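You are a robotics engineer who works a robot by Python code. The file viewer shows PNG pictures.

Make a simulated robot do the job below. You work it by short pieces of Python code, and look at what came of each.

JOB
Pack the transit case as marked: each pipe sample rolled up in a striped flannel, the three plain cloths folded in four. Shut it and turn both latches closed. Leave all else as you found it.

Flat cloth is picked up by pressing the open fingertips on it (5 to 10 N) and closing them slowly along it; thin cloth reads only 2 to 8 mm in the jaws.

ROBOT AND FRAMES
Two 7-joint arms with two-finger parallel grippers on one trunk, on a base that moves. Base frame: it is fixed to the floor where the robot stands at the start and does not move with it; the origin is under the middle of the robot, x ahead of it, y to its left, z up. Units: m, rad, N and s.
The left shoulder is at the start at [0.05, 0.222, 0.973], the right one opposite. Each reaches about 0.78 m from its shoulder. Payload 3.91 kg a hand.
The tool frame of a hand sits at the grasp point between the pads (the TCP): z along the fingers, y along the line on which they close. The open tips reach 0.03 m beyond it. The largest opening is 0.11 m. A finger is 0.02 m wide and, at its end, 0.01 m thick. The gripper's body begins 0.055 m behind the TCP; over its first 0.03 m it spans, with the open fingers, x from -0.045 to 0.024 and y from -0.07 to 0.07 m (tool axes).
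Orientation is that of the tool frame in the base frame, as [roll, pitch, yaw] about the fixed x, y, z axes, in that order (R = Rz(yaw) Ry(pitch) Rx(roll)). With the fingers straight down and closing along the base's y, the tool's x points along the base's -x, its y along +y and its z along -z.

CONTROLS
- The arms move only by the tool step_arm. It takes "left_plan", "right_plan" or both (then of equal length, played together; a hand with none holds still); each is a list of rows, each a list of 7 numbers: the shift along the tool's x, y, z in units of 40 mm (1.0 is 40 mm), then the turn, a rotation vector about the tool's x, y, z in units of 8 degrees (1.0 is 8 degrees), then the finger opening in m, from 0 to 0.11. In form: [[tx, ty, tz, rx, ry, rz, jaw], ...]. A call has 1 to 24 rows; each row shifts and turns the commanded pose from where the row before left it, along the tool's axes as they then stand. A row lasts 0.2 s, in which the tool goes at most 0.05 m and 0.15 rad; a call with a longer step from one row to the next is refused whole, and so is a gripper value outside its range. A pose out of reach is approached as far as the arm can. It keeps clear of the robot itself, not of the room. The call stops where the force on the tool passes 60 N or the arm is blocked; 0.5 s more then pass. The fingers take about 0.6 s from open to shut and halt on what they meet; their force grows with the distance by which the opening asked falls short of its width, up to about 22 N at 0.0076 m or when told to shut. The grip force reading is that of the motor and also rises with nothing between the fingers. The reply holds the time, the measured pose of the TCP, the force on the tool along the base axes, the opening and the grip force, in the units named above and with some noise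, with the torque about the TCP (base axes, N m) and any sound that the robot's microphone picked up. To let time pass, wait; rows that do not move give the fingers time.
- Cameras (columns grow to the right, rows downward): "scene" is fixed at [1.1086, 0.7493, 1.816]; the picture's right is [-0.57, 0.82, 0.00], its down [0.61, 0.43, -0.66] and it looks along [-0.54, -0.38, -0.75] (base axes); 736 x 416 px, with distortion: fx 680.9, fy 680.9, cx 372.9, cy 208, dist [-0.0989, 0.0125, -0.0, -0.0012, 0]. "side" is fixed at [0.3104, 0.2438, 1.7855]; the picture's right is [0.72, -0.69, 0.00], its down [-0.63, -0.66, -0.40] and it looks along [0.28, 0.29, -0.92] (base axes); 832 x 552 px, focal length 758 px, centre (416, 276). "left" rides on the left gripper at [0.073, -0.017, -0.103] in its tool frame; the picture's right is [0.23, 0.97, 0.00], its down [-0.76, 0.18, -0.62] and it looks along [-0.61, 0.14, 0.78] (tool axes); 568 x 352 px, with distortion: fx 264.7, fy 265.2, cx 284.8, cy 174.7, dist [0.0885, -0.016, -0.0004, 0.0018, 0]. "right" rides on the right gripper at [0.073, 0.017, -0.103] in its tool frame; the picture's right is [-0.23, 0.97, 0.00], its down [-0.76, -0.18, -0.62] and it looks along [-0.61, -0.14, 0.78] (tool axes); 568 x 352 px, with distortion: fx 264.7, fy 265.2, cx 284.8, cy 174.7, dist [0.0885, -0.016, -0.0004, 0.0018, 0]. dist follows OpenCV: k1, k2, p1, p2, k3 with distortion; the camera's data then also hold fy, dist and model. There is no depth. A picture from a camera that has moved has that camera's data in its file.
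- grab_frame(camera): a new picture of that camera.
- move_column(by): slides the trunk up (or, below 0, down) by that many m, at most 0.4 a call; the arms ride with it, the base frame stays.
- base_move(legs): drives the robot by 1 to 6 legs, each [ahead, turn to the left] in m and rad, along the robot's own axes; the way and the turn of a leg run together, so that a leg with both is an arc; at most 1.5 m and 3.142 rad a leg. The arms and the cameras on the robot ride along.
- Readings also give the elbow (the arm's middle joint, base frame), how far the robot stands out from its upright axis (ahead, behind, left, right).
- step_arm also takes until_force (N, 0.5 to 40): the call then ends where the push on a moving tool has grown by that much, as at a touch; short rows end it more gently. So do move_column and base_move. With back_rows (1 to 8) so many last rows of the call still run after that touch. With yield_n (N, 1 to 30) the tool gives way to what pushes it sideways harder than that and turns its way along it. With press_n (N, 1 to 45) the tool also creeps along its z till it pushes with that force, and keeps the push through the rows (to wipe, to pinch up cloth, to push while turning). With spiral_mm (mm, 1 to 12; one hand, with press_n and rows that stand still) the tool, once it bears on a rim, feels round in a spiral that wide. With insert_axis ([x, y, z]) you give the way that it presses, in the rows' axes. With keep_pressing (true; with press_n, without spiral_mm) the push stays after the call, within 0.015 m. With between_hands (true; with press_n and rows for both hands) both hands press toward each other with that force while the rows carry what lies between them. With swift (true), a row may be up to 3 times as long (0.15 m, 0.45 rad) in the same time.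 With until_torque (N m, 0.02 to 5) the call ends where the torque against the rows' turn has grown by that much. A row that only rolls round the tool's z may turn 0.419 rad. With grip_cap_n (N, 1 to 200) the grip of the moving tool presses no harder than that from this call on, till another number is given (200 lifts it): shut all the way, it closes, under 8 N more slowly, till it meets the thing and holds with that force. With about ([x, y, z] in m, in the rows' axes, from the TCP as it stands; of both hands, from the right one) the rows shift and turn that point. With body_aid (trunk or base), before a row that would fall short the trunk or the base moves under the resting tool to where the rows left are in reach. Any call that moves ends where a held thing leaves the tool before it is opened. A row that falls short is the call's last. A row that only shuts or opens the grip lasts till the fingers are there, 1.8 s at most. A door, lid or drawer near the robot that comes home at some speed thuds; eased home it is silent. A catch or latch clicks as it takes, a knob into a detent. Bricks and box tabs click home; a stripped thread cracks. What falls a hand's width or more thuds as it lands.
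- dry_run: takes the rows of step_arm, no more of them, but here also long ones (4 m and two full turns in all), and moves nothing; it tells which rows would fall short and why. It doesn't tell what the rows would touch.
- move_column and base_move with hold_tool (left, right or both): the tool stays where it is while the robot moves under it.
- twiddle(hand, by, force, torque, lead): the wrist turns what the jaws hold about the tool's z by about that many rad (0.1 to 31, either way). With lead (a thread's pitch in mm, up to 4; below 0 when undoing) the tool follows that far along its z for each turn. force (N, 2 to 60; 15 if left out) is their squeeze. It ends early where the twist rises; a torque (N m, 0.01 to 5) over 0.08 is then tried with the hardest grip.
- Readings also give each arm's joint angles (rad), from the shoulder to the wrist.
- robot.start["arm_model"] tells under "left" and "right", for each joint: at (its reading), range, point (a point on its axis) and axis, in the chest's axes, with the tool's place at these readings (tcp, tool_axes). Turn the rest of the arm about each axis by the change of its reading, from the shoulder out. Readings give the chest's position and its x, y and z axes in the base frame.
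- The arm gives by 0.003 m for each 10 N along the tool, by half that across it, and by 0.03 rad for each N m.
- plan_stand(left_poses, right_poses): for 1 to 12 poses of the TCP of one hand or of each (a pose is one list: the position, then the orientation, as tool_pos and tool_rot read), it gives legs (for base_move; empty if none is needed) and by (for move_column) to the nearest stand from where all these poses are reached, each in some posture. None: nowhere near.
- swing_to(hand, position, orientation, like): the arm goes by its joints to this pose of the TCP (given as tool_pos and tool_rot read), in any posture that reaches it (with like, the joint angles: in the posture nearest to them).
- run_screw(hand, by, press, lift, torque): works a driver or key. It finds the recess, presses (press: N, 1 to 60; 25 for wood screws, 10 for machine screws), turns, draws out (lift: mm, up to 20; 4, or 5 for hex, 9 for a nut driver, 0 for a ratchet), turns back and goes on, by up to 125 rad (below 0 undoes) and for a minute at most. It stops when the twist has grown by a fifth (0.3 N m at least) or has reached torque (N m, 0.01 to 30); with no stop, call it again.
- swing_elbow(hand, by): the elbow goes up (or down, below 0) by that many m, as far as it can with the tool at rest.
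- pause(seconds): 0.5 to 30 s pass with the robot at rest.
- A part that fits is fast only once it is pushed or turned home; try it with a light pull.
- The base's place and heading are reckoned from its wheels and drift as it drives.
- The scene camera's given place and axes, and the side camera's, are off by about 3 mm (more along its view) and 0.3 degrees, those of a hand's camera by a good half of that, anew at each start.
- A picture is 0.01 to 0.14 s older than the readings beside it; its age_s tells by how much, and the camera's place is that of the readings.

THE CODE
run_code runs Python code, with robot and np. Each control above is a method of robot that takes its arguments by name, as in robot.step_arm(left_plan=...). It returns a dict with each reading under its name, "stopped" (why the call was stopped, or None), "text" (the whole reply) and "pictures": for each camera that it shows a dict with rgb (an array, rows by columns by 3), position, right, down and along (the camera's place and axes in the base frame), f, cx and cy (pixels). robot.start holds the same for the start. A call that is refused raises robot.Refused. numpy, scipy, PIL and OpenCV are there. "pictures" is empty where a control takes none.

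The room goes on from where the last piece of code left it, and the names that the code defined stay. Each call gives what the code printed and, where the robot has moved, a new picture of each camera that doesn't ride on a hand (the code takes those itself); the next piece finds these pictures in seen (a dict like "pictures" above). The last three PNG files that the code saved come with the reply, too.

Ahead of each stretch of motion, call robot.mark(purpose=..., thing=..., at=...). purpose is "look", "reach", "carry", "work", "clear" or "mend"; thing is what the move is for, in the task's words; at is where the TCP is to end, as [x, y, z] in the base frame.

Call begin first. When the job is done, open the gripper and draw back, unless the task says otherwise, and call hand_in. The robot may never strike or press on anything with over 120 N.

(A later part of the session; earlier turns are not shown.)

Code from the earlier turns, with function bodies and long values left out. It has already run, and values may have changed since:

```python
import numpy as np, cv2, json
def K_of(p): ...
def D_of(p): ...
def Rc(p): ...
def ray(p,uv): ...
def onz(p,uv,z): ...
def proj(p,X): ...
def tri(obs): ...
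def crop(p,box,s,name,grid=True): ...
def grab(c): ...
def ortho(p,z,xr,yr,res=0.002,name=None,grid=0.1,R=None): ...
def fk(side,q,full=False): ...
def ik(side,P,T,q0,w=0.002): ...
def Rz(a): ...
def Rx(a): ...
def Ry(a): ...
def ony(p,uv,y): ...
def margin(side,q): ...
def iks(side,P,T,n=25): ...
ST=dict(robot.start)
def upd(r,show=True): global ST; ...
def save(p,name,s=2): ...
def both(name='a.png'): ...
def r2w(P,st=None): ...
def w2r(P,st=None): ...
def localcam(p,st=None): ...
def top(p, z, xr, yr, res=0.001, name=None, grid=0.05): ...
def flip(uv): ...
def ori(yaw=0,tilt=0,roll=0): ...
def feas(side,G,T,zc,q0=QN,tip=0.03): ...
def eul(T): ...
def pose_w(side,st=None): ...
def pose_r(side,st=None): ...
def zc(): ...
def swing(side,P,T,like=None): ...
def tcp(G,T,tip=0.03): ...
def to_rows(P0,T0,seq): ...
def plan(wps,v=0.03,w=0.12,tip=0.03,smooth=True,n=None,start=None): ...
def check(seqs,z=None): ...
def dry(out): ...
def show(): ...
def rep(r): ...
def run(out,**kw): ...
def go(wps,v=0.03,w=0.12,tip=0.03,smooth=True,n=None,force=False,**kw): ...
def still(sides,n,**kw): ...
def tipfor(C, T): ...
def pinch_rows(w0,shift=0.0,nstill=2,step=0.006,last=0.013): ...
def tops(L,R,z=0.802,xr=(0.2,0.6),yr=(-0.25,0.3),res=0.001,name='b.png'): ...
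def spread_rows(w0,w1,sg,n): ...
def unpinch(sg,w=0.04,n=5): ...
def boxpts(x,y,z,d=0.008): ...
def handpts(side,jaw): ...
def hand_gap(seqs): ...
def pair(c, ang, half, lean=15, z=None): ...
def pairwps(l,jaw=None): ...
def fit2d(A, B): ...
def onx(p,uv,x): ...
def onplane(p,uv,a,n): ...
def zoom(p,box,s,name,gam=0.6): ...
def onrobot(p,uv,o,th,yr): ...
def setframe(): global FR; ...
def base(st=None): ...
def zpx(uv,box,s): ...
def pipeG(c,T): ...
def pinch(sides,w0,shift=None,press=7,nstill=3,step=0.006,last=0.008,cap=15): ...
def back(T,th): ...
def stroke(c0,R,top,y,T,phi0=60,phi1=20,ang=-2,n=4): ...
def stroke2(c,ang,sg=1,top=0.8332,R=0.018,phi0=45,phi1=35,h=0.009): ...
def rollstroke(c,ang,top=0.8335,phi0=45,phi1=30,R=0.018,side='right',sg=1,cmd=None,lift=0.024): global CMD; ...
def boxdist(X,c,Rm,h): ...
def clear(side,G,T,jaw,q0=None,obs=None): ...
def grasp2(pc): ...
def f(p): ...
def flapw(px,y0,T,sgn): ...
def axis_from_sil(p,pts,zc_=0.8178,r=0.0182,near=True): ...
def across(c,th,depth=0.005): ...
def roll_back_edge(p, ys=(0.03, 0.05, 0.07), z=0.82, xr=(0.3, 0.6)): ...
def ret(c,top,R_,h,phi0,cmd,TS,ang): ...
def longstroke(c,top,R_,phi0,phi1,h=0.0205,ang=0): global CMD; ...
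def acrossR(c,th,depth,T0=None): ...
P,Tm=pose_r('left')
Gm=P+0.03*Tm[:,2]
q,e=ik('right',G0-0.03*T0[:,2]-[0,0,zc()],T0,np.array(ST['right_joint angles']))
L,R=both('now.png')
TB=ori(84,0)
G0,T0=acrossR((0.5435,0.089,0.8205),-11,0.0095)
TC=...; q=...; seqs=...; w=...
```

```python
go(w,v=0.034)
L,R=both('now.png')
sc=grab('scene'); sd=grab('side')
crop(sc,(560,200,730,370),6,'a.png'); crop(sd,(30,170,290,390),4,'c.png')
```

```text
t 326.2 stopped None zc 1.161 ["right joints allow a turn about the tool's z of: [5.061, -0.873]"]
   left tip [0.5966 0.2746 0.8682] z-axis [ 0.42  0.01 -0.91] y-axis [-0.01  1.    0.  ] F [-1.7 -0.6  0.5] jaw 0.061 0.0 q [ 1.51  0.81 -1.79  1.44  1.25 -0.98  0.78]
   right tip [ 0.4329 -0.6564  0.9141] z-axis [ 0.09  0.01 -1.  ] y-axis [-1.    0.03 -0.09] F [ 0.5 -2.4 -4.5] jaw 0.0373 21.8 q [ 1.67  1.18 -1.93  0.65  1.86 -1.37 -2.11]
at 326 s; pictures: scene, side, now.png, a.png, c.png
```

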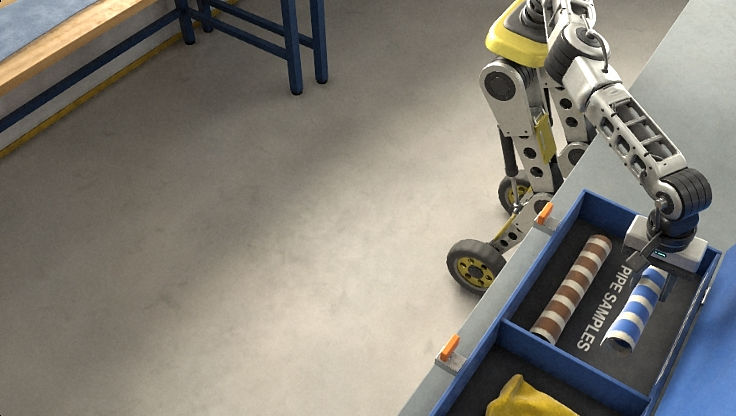

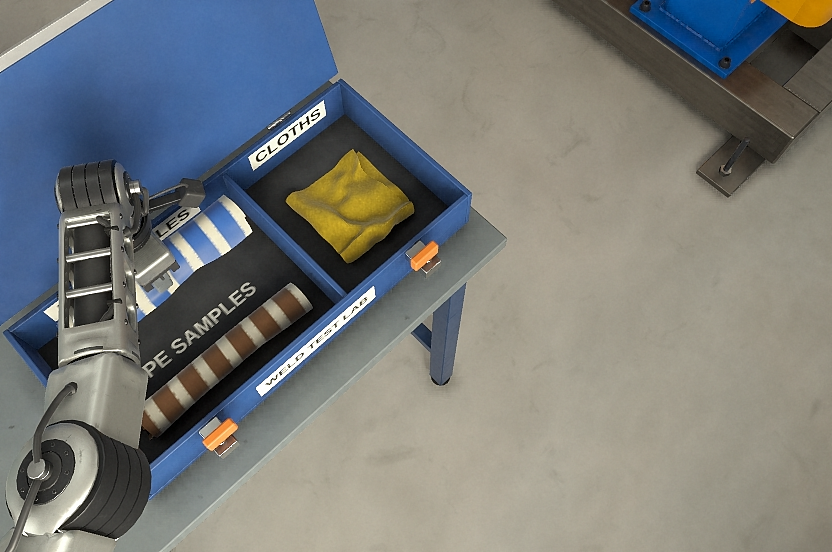

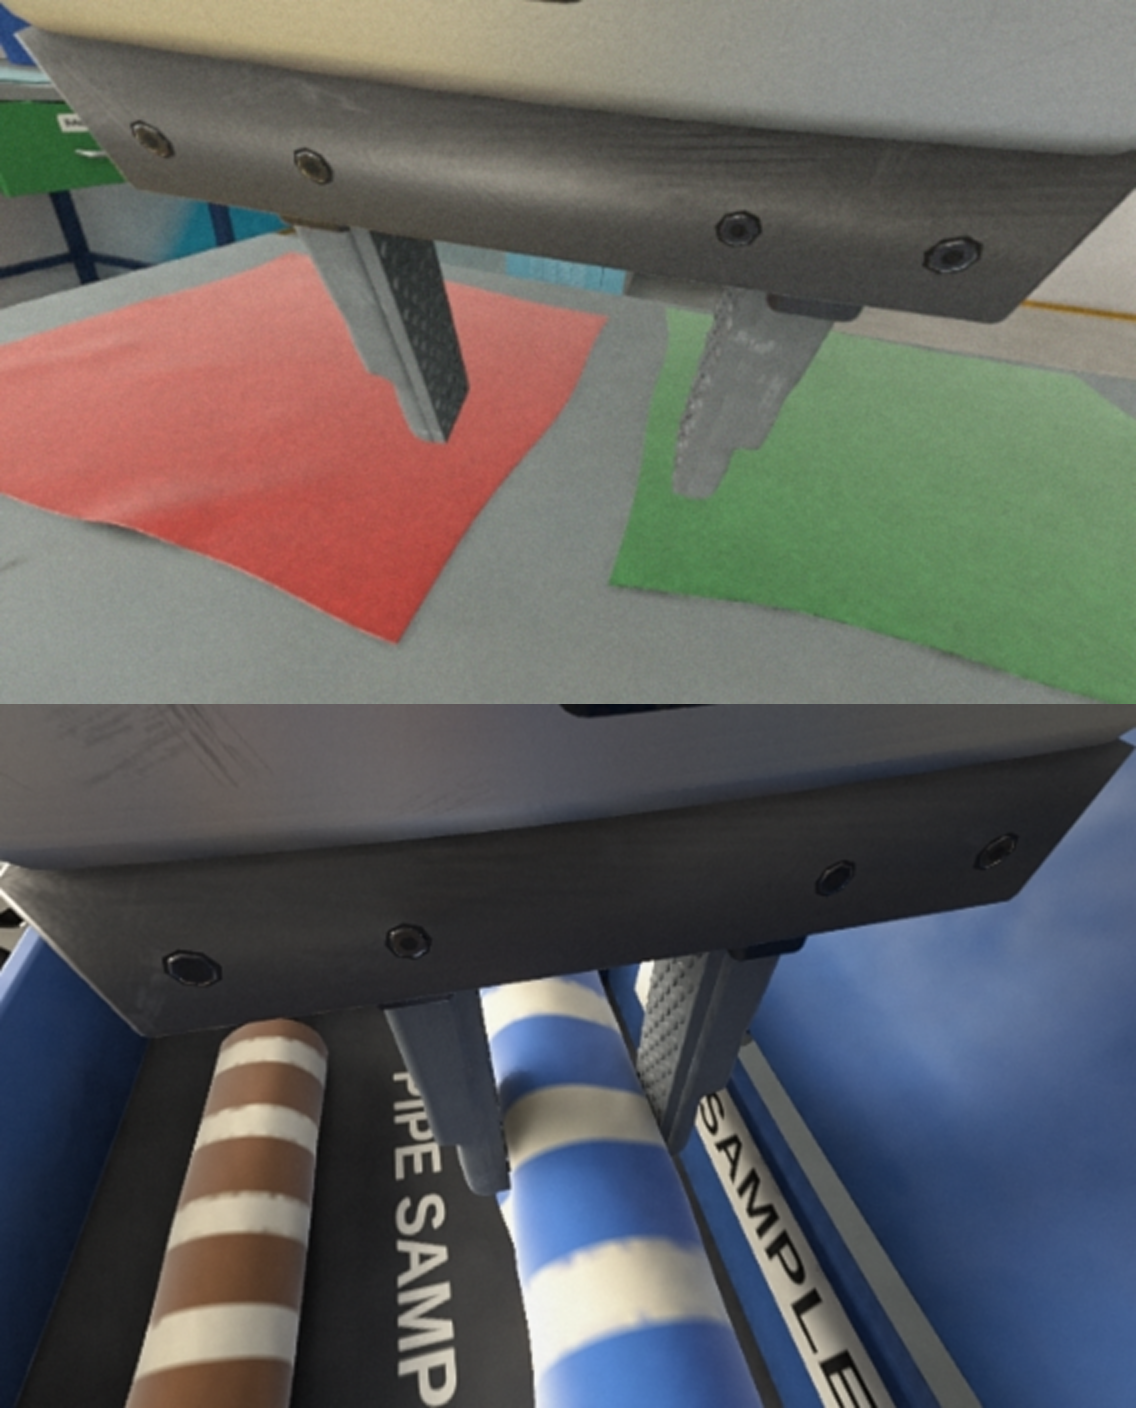

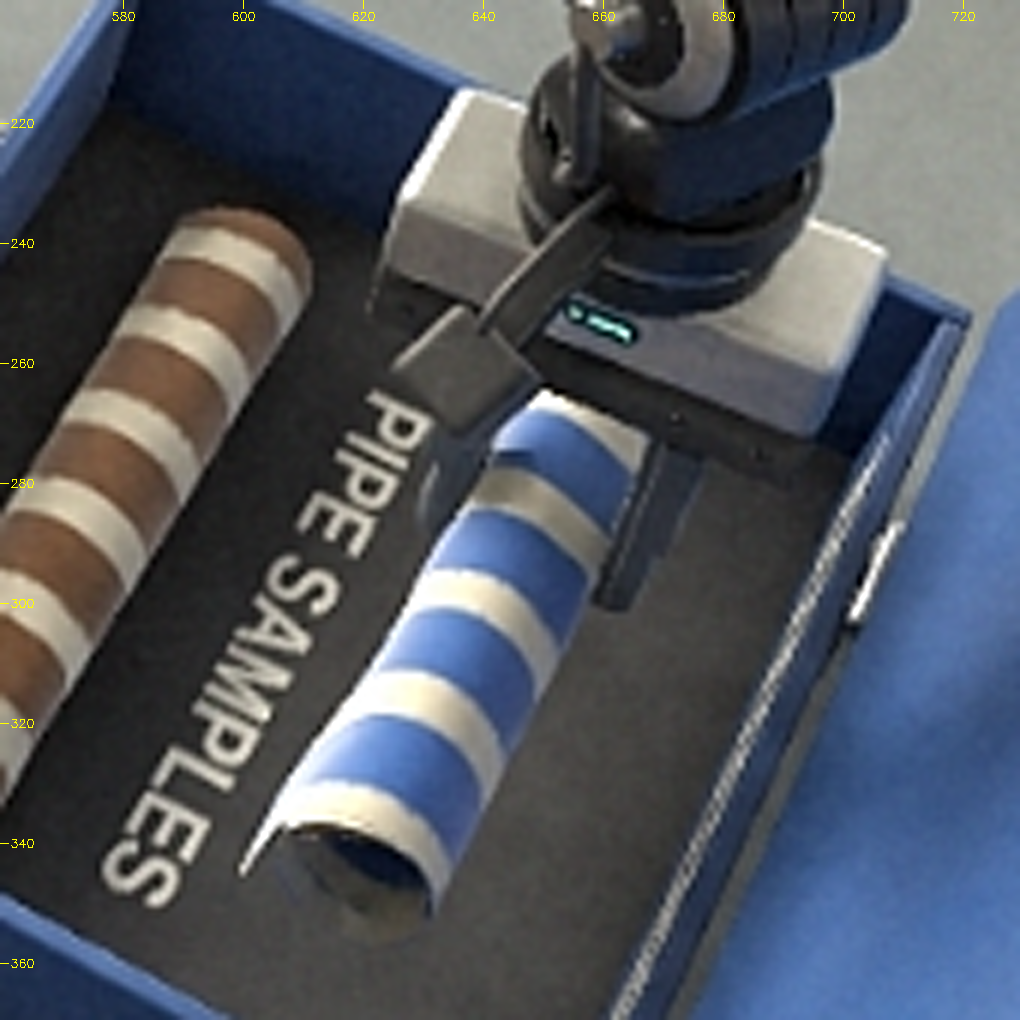

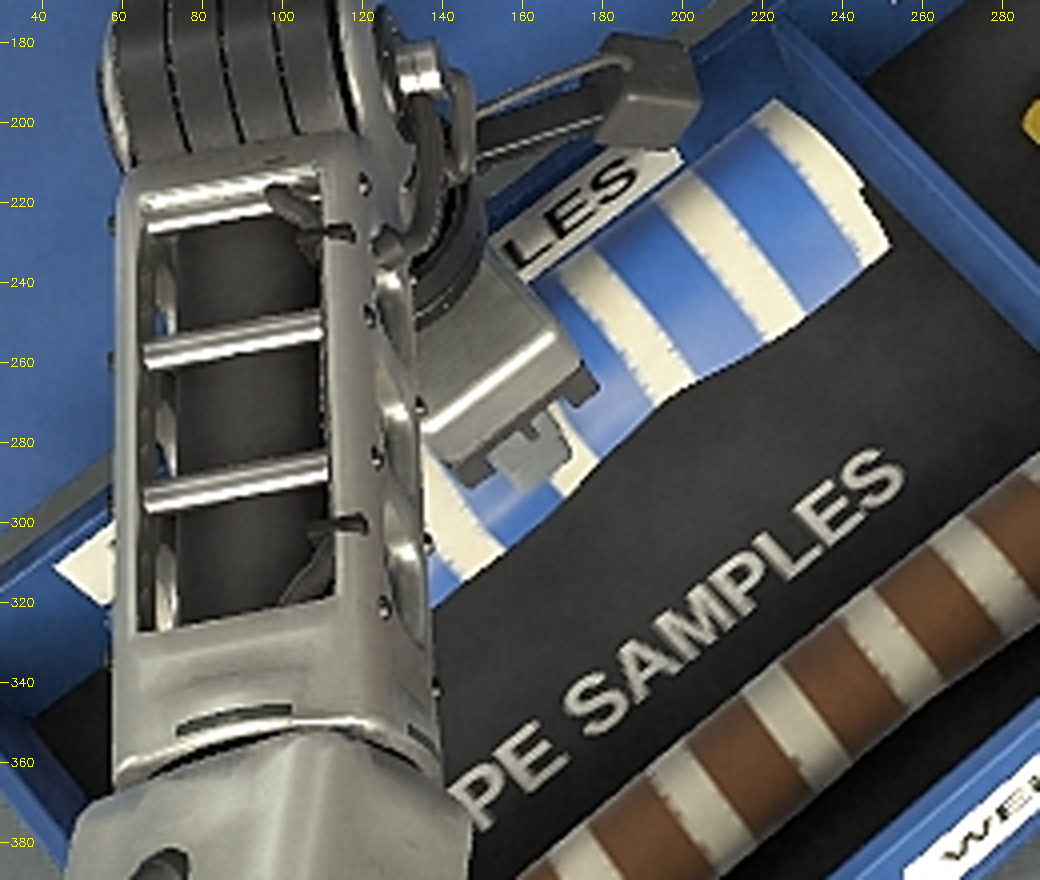

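```python
robot.mark(purpose='carry',thing='pipe sample rolled in the blue flannel',at=r2w([0.396,-0.656,0.851]).tolist())
go({'right':[([0.443,-0.657,0.875],back(TC,-7)),([0.445,-0.657,0.842],back(TC,-7)),([0.420,-0.656,0.8285],back(TC,-3)),([0.396,-0.656,0.8208],TC)]},v=0.016)
L,R=both('now.png')
```

```text
t 328.4 stopped None zc 1.161 ["right joints allow a turn about the tool's z of: [5.061, -0.873]"]
   left tip [0.5968 0.2748 0.8683] z-axis [ 0.42  0.   -0.91] y-axis [-0.01  1.    0.  ] F [-1.  -0.6  0.4] jaw 0.061 0.1 q [ 1.51  0.81 -1.79  1.44  1.25 -0.98  0.78]
   right tip [ 0.3954 -0.657   0.8215] z-axis [ 0. -0. -1.] y-axis [-1.    0.03 -0.  ] F [ 2.9 -1.6  0.7] jaw 0.0374 22.0 q [ 1.38  1.19 -1.87  0.66  1.92 -1.23 -2.12]
at 328 s; pictures: scene, side, now.png
```

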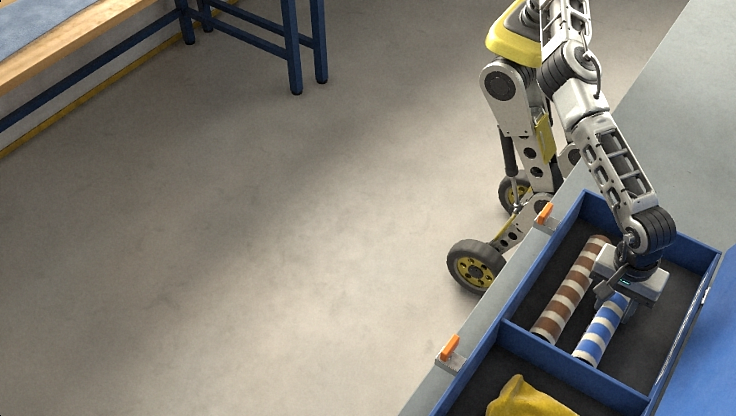

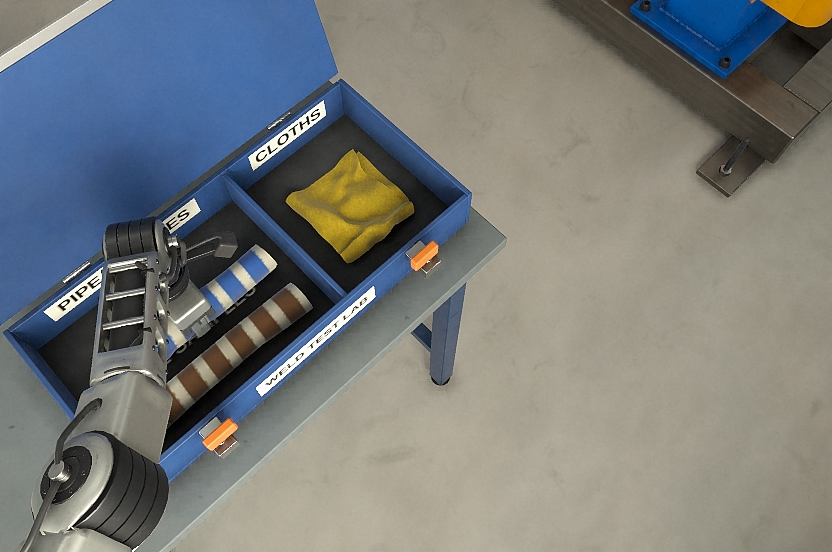

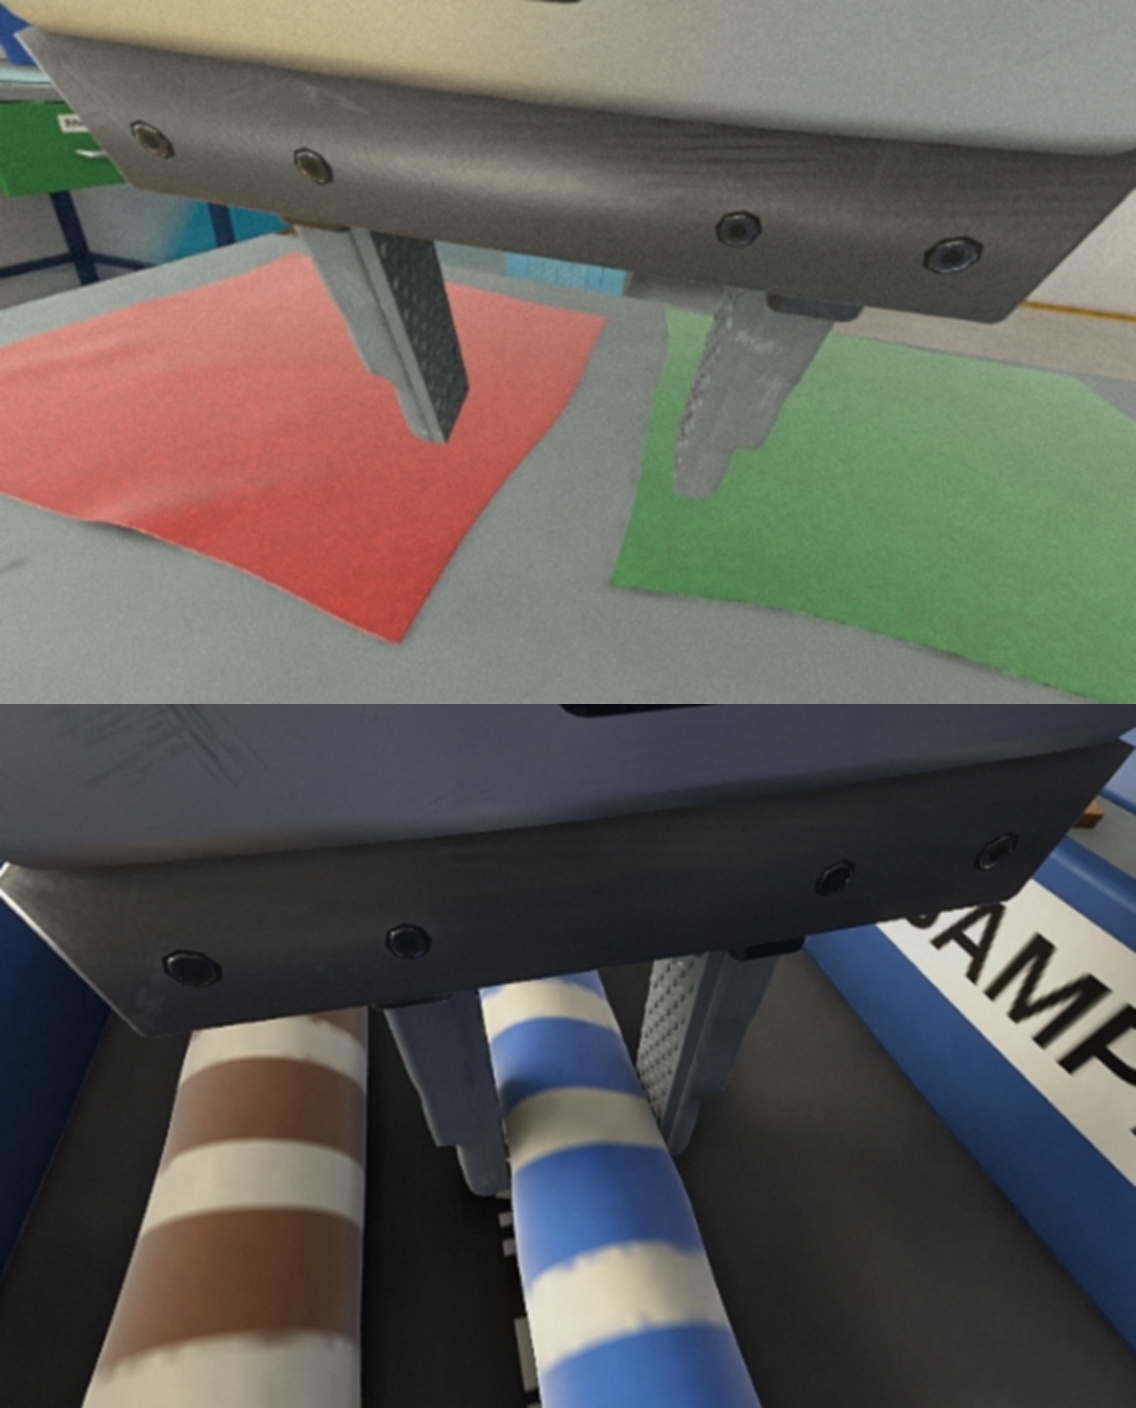

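```python
Ll=localcam(L)
print('green',onz(Ll,[flip(p) for p in [(612,583),(667,308),(1075,377)]],0.801).round(3),'red',onz(Ll,[flip(p) for p in [(400,643),(607,318),(298,253)]],0.801).round(3))
robot.mark(purpose='clear',thing='pipe sample rolled in the blue flannel',at=r2w([0.396,-0.652,0.93]).tolist())
run({'right':[[0,0,0,0,0,0,0.045],[0,0,0,0,0,0,0.053],[0,0,-0.02,0,0,0,0.058]]})
go({'right':[([0.396,-0.657,0.853],TC,0.058),([0.398,-0.65,0.898],TC,0.055)]},v=0.03)
def edgeG(C,T,jaw=0.034):
    # tip middle so that the near finger's outer edge lies at C
    y=T[:,1]*np.sign(T[0,1]); return np.array(C,float)+(jaw/2+0.009)*y
TL9=ori(-90,0);TR9=ori(90,0)
TLd=back(TL9,-22);TRd=back(TR9,-22)
robot.mark(purpose='reach',thing='near corners of the green cloth',at=r2w(edgeG([0.63,0.0,0.801],TRd)-0.03*TRd[:,2]).tolist())
w={'right':[([0.415,-0.54,0.925],back(TC,-3),0.05),([0.47,-0.30,0.915],back(TC,-10),0.04),([0.58,-0.08,0.875],back(TR9,-20),0.034),(edgeG([0.622,-0.003,0.832],TRd),TRd,0.034)],
   'left':[([0.60,0.272,0.868],back(ori(-15,20),-4),0.055),([0.61,0.265,0.868],back(ori(-50,10),-13),0.045),([0.63,0.255,0.86],back(ori(-82,2),-21),0.036),(edgeG([0.622,0.245,0.832],TLd),TLd,0.034)]}
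out,seqs=plan(w,v=0.036,w=0.13); print(check(seqs),hand_gap(seqs).min())
print([clear('right',P+0.03*T[:,2],T,0.04)[:2] for P,T,j in seqs['right'][:12:2]])
```

```text
green [[ 0.612  0.254  0.801]
 [ 0.895  0.246  0.801]
 [ 0.887 -0.036  0.801]] red [[0.572 0.314 0.801]
 [0.853 0.29  0.801]
 [0.877 0.567 0.801]]
t 329.6 stopped None zc 1.161 ["right joints allow a turn about the tool's z of: [5.061, -0.873]"]
   left tip [0.5968 0.2747 0.8685] z-axis [ 0.42  0.   -0.91] y-axis [-0.01  1.    0.  ] F [-1.  -0.5  0.3] jaw 0.061 0.1 q [ 1.51  0.81 -1.79  1.44  1.25 -0.98  0.78]
   right tip [ 0.3956 -0.6566  0.8213] z-axis [ 0. -0. -1.] y-axis [-1.    0.03 -0.  ] F [3.  1.2 0.1] jaw 0.0584 0.2 q [ 1.38  1.18 -1.87  0.65  1.92 -1.23 -2.12]
t 330.8 stopped None zc 1.159 ["right joints allow a turn about the tool's z of: [5.061, -0.873]"]
   left tip [0.5968 0.2747 0.8684] z-axis [ 0.42  0.   -0.91] y-axis [-0.01  1.    0.  ] F [-1.5 -0.3  0.1] jaw 0.061 0.1 q [ 1.51  0.81 -1.79  1.44  1.25 -0.98  0.78]
   right tip [ 0.3976 -0.65    0.8986] z-axis [ 0. -0. -1.] y-axis [-1.    0.03 -0.  ] F [ 2.4 -0.5 -2.5] jaw 0.0554 0.1 q [ 1.7   1.28 -1.97  0.83  1.78 -1.39 -2.02]
{'right': (np.float64(0.0), np.float64(0.3), array([ 1.44, -0.1 , -1.83,  0.62,  1.4 , -1.04, -0.74])), 'left': (np.float64(0.0), np.float64(0.75), array([ 1.47,  0.55, -1.82,  1.05,  1.42, -0.94, -0.97]))} 0.124
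[(np.float64(0.034), np.float64(0.122)), (np.float64(0.048), np.float64(0.121)), (np.float64(0.046), np.float64(0.116)), (np.float64(0.072), np.float64(0.127)), (np.float64(0.118), np.float64(0.16)), (np.float64(0.15), np.float64(0.201))]
at 331 s; pictures: scene, side
```

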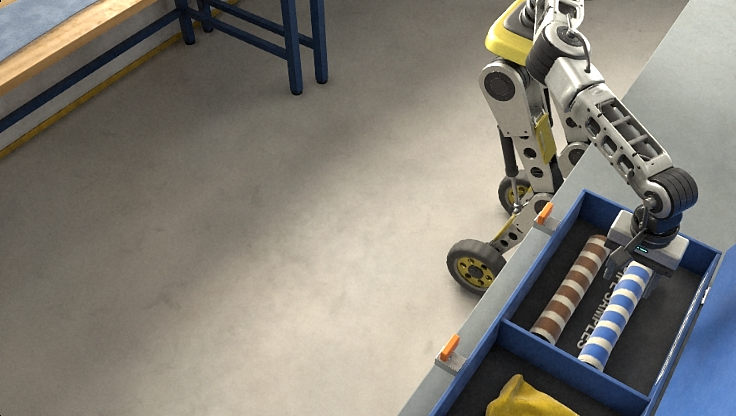

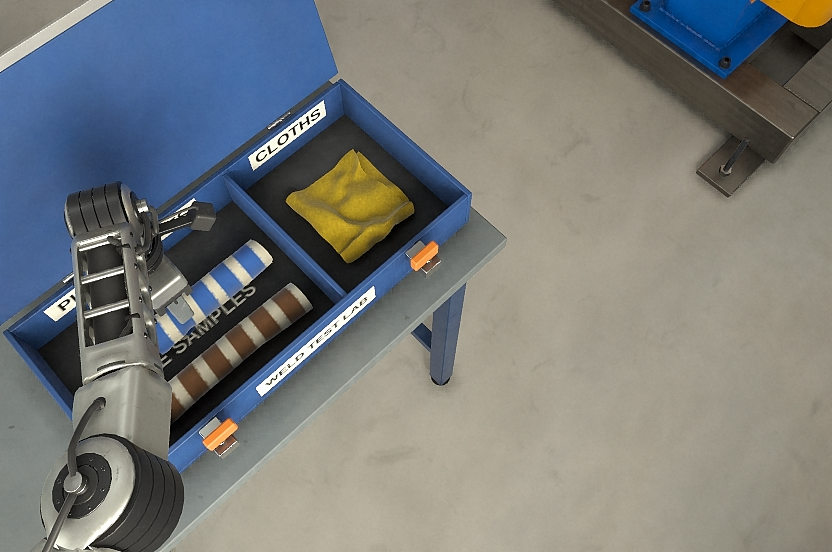

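```python
TLd=back(TL9,-25);TRd=back(TR9,-25)
w['right'][-1]=(edgeG([0.622,-0.006,0.828],TRd),TRd,0.034); w['left'][-1]=(edgeG([0.622,0.238,0.828],TLd),TLd,0.034)
go(w,v=0.036,w=0.13)
L,R=both('now.png')
tops(L,R,z=0.801,xr=(0.55,0.92),yr=(-0.10,0.33),res=0.0008,name='b.png')
```

```text
t 335.3 stopped None zc 1.159 ["left joints allow a turn about the tool's z of: [2.094, -4.014]", "right joints allow a turn about the tool's z of: [3.665, -2.269]"]
   left tip [0.6451 0.2383 0.8394] z-axis [ 0.42 -0.   -0.91] y-axis [ 0.91 -0.    0.42] F [-3.4 -0.4  1.2] jaw 0.0339 0.1 q [ 1.48  0.56 -1.85  1.12  1.36 -0.89 -0.88]
   right tip [ 0.645  -0.0055  0.8374] z-axis [ 0.42 -0.   -0.91] y-axis [-0.91 -0.   -0.42] F [ 0.6 -1.3 -2. ] jaw 0.0344 0.1 q [ 1.44 -0.06 -1.87  0.73  1.35 -1.   -0.64]
at 335 s; pictures: scene, side, now.png, b.png
```

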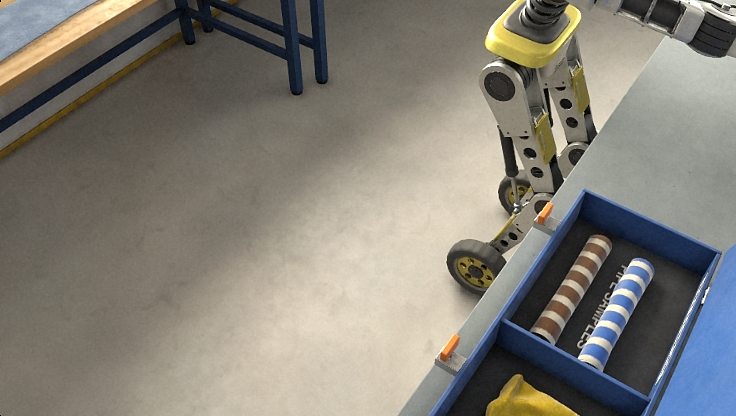

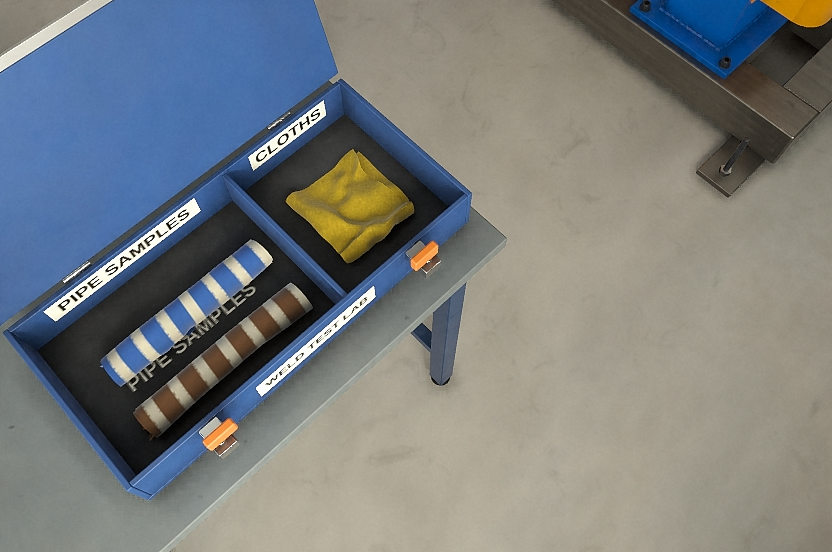

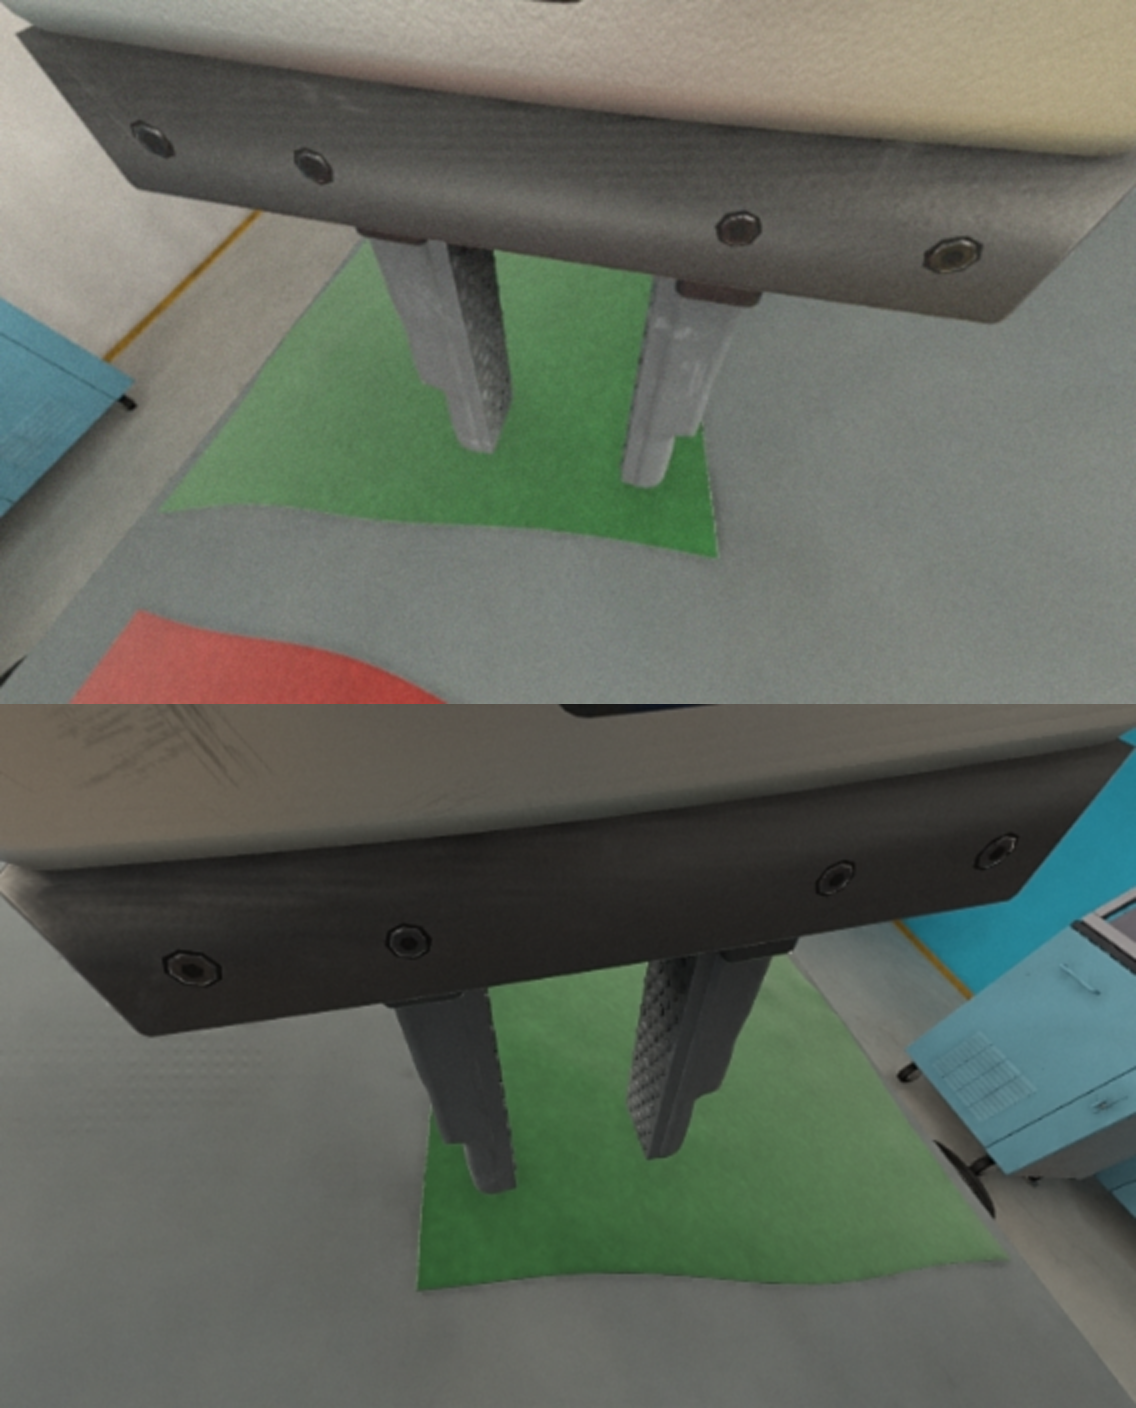

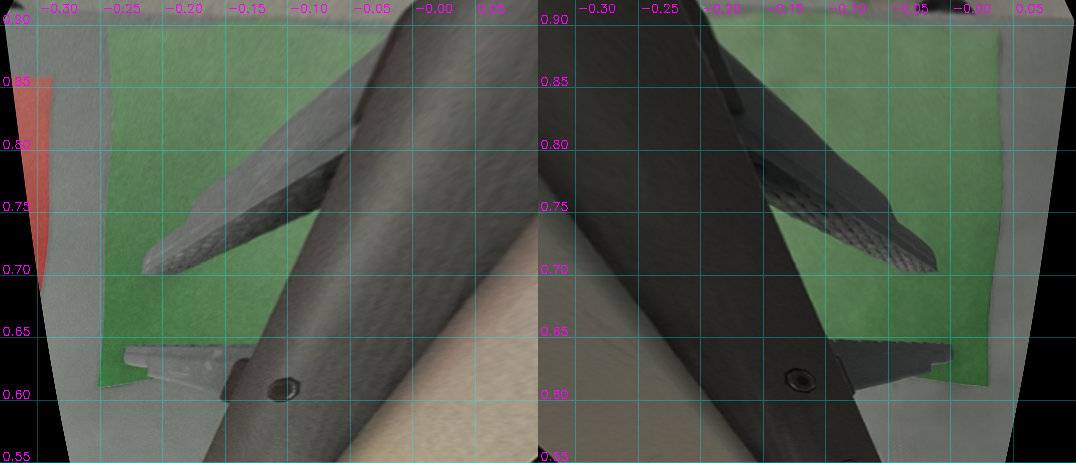

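```python
go({'left':[(edgeG([0.629,0.232,0.8025],TLd),TLd)],'right':[(edgeG([0.629,-0.010,0.8025],TRd),TRd)]},v=0.012)
robot.mark(purpose='work',thing='draw the green cloth within reach',at=r2w(edgeG([0.395,-0.007,0.801],back(TR9,-12))-0.03*back(TR9,-12)[:,2]).tolist())
still(['left','right'],3,press_n=5)
def dragw(x1,dy=0.0,th1=-12):
    w={}
    for s,T9 in (('left',TL9),('right',TR9)):
        P,T=pose_r(s); G=P+0.03*T[:,2]; C=G-(edgeG([0,0,0],T)); th0=-np.degrees(np.arcsin(T[0,2])); l=[]
        for f in (0.03,0.12,0.5,0.92,1.0):
            Tn=back(T9,th0+(th1-th0)*f); l.append((edgeG([C[0]+(x1-C[0])*f,C[1]+dy*f,C[2]],Tn),Tn))
        w[s]=l
    return w
w=dragw(0.395)
go(w,v=0.016,press_n=5)
L,R=both('now.png')
tops(L,R,z=0.801,xr=(0.33,0.72),yr=(-0.10,0.33),res=0.0008,name='b.png')
```

```text
t 336.2 stopped None zc 1.159 ["left joints allow a turn about the tool's z of: [2.094, -4.014]", "right joints allow a turn about the tool's z of: [3.665, -2.269]"]
   left tip [0.6525 0.2322 0.8132] z-axis [ 0.42 -0.   -0.91] y-axis [ 0.91 -0.    0.42] F [-1.9 -0.7  0.7] jaw 0.0339 0.1 q [ 1.42  0.5  -1.84  1.02  1.36 -0.85 -0.9 ]
   right tip [ 0.6527 -0.0103  0.8133] z-axis [ 0.42  0.   -0.91] y-axis [-0.91  0.   -0.42] F [ 1.2 -1.5 -1.9] jaw 0.0344 0.1 q [ 1.38 -0.09 -1.86  0.61  1.34 -0.95 -0.7 ]
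t 337.1 stopped None zc 1.159 ["left joints allow a turn about the tool's z of: [2.094, -4.014]", "right joints allow a turn about the tool's z of: [3.665, -2.269]"]
   left tip [0.653  0.2316 0.8126] z-axis [ 0.42 -0.   -0.91] y-axis [ 0.91 -0.    0.42] F [-2.5 -0.6  4.7] jaw 0.0336 0.0 q [ 1.42  0.5  -1.84  1.01  1.36 -0.84 -0.91]
   right tip [ 0.6554 -0.0101  0.8127] z-axis [ 0.43  0.   -0.9 ] y-axis [-0.9   0.   -0.43] F [ 1.  -1.6  5.8] jaw 0.0338 0.1 q [ 1.37 -0.11 -1.85  0.56  1.35 -0.94 -0.73]
t 340.8 stopped None zc 1.159 ["left joints allow a turn about the tool's z of: [2.793, -3.491]", "right joints allow a turn about the tool's z of: [3.84, -3.142]"]
   left tip [0.4258 0.2297 0.8066] z-axis [ 0.22  0.   -0.98] y-axis [0.98 0.   0.22] F [ 2.7 -0.5 17.6] jaw 0.0323 0.0 q [ 1.44  0.96 -1.9   1.97  1.1  -1.11 -0.41]
   right tip [ 0.4255 -0.0087  0.8068] z-axis [ 0.22  0.   -0.98] y-axis [-0.98  0.   -0.22] F [ 5.5 -2.8 15.4] jaw 0.033 0.1 q [ 1.44  0.26 -1.89  1.71  1.16 -1.24  0.  ]
at 341 s; pictures: scene, side, now.png, b.png
```

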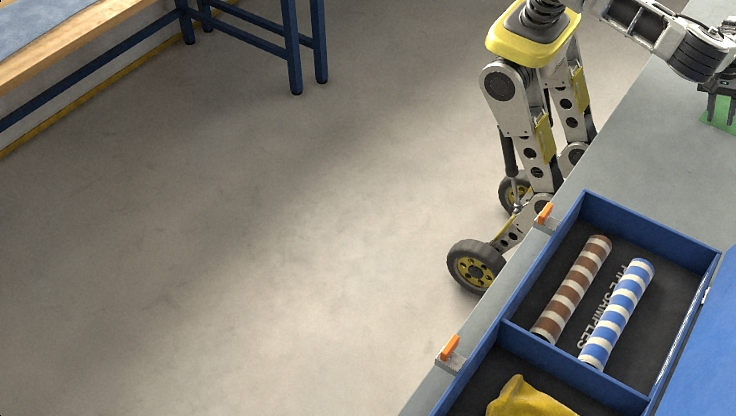

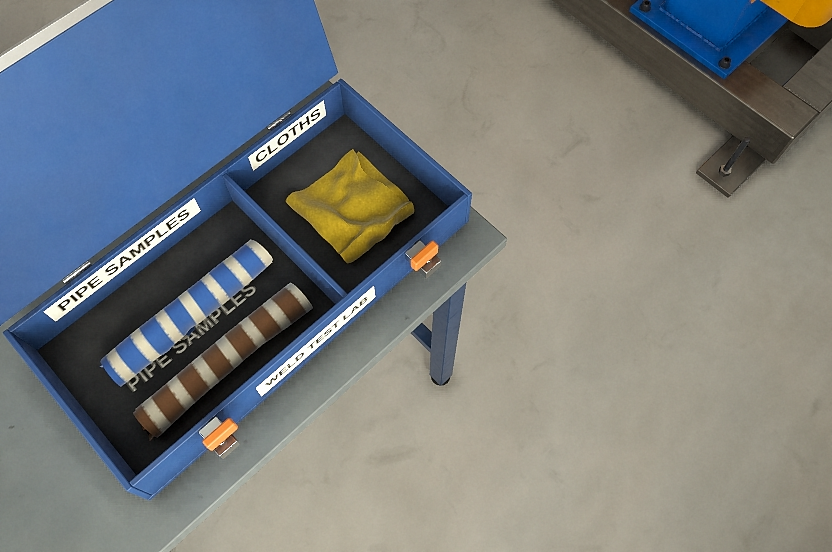

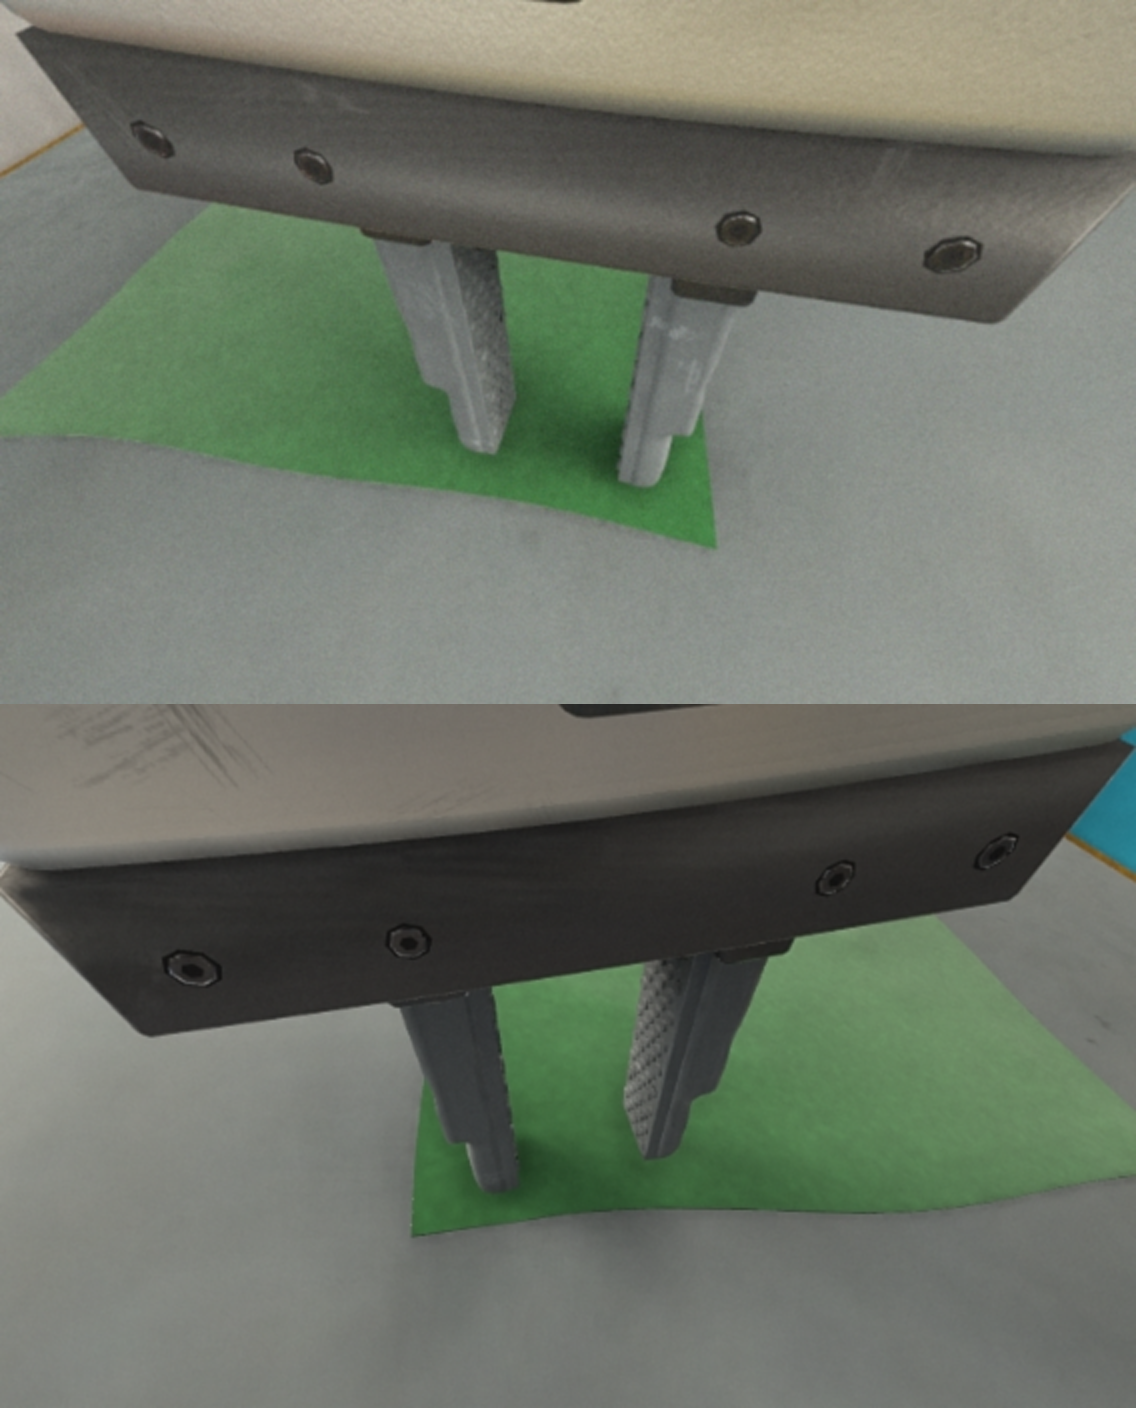

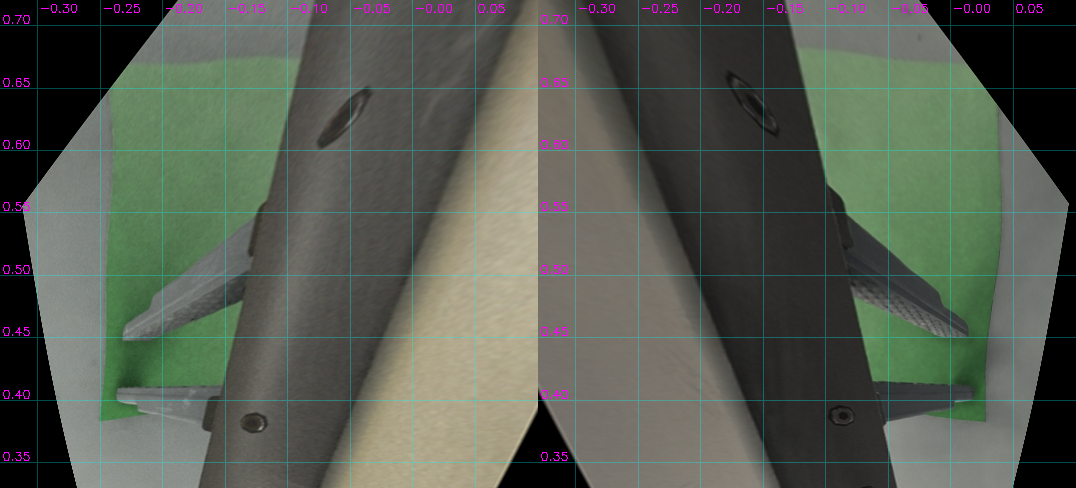

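```python
robot.mark(purpose='reach',thing='middle of the side edges of the green cloth',at=r2w([0.5265,-0.022,0.831]).tolist())
TLg=ori(-91,0);TRg=ori(89,0)
w={'left':[([0.432,0.23,0.832],back(TL9,-10),0.036),([0.49,0.228,0.842],back(TLg,-3),0.04),([0.5255,0.226,0.828],TLg,0.04)],
   'right':[([0.432,-0.009,0.832],back(TR9,-10),0.036),([0.49,-0.017,0.842],back(TRg,-3),0.04),([0.5265,-0.022,0.828],TRg,0.04)]}
go(w,v=0.024)
L,R=both('now.png')
tops(L,R,z=0.801,xr=(0.35,0.70),yr=(-0.08,0.29),res=0.0006,name='b.png')
```

```text
t 342.5 stopped None zc 1.158 ["left joints allow a turn about the tool's z of: [2.094, -3.84]", "right joints allow a turn about the tool's z of: [3.491, -2.269]"]
   left tip [0.5236 0.2281 0.8188] z-axis [-0.01 -0.   -1.  ] y-axis [ 1.   -0.02 -0.01] F [-0.8 -1.   0.4] jaw 0.0386 0.1 q [ 1.47  0.64 -1.82  1.3   1.58 -1.26 -0.92]
   right tip [ 0.5243 -0.023   0.8179] z-axis [-0.01 -0.   -1.  ] y-axis [-1.    0.01  0.01] F [ 1.8 -1.8 -2.8] jaw 0.0389 0.0 q [ 1.41  0.1  -1.74  1.01  1.54 -1.34 -0.63]
at 343 s; pictures: scene, side, now.png, b.png
```

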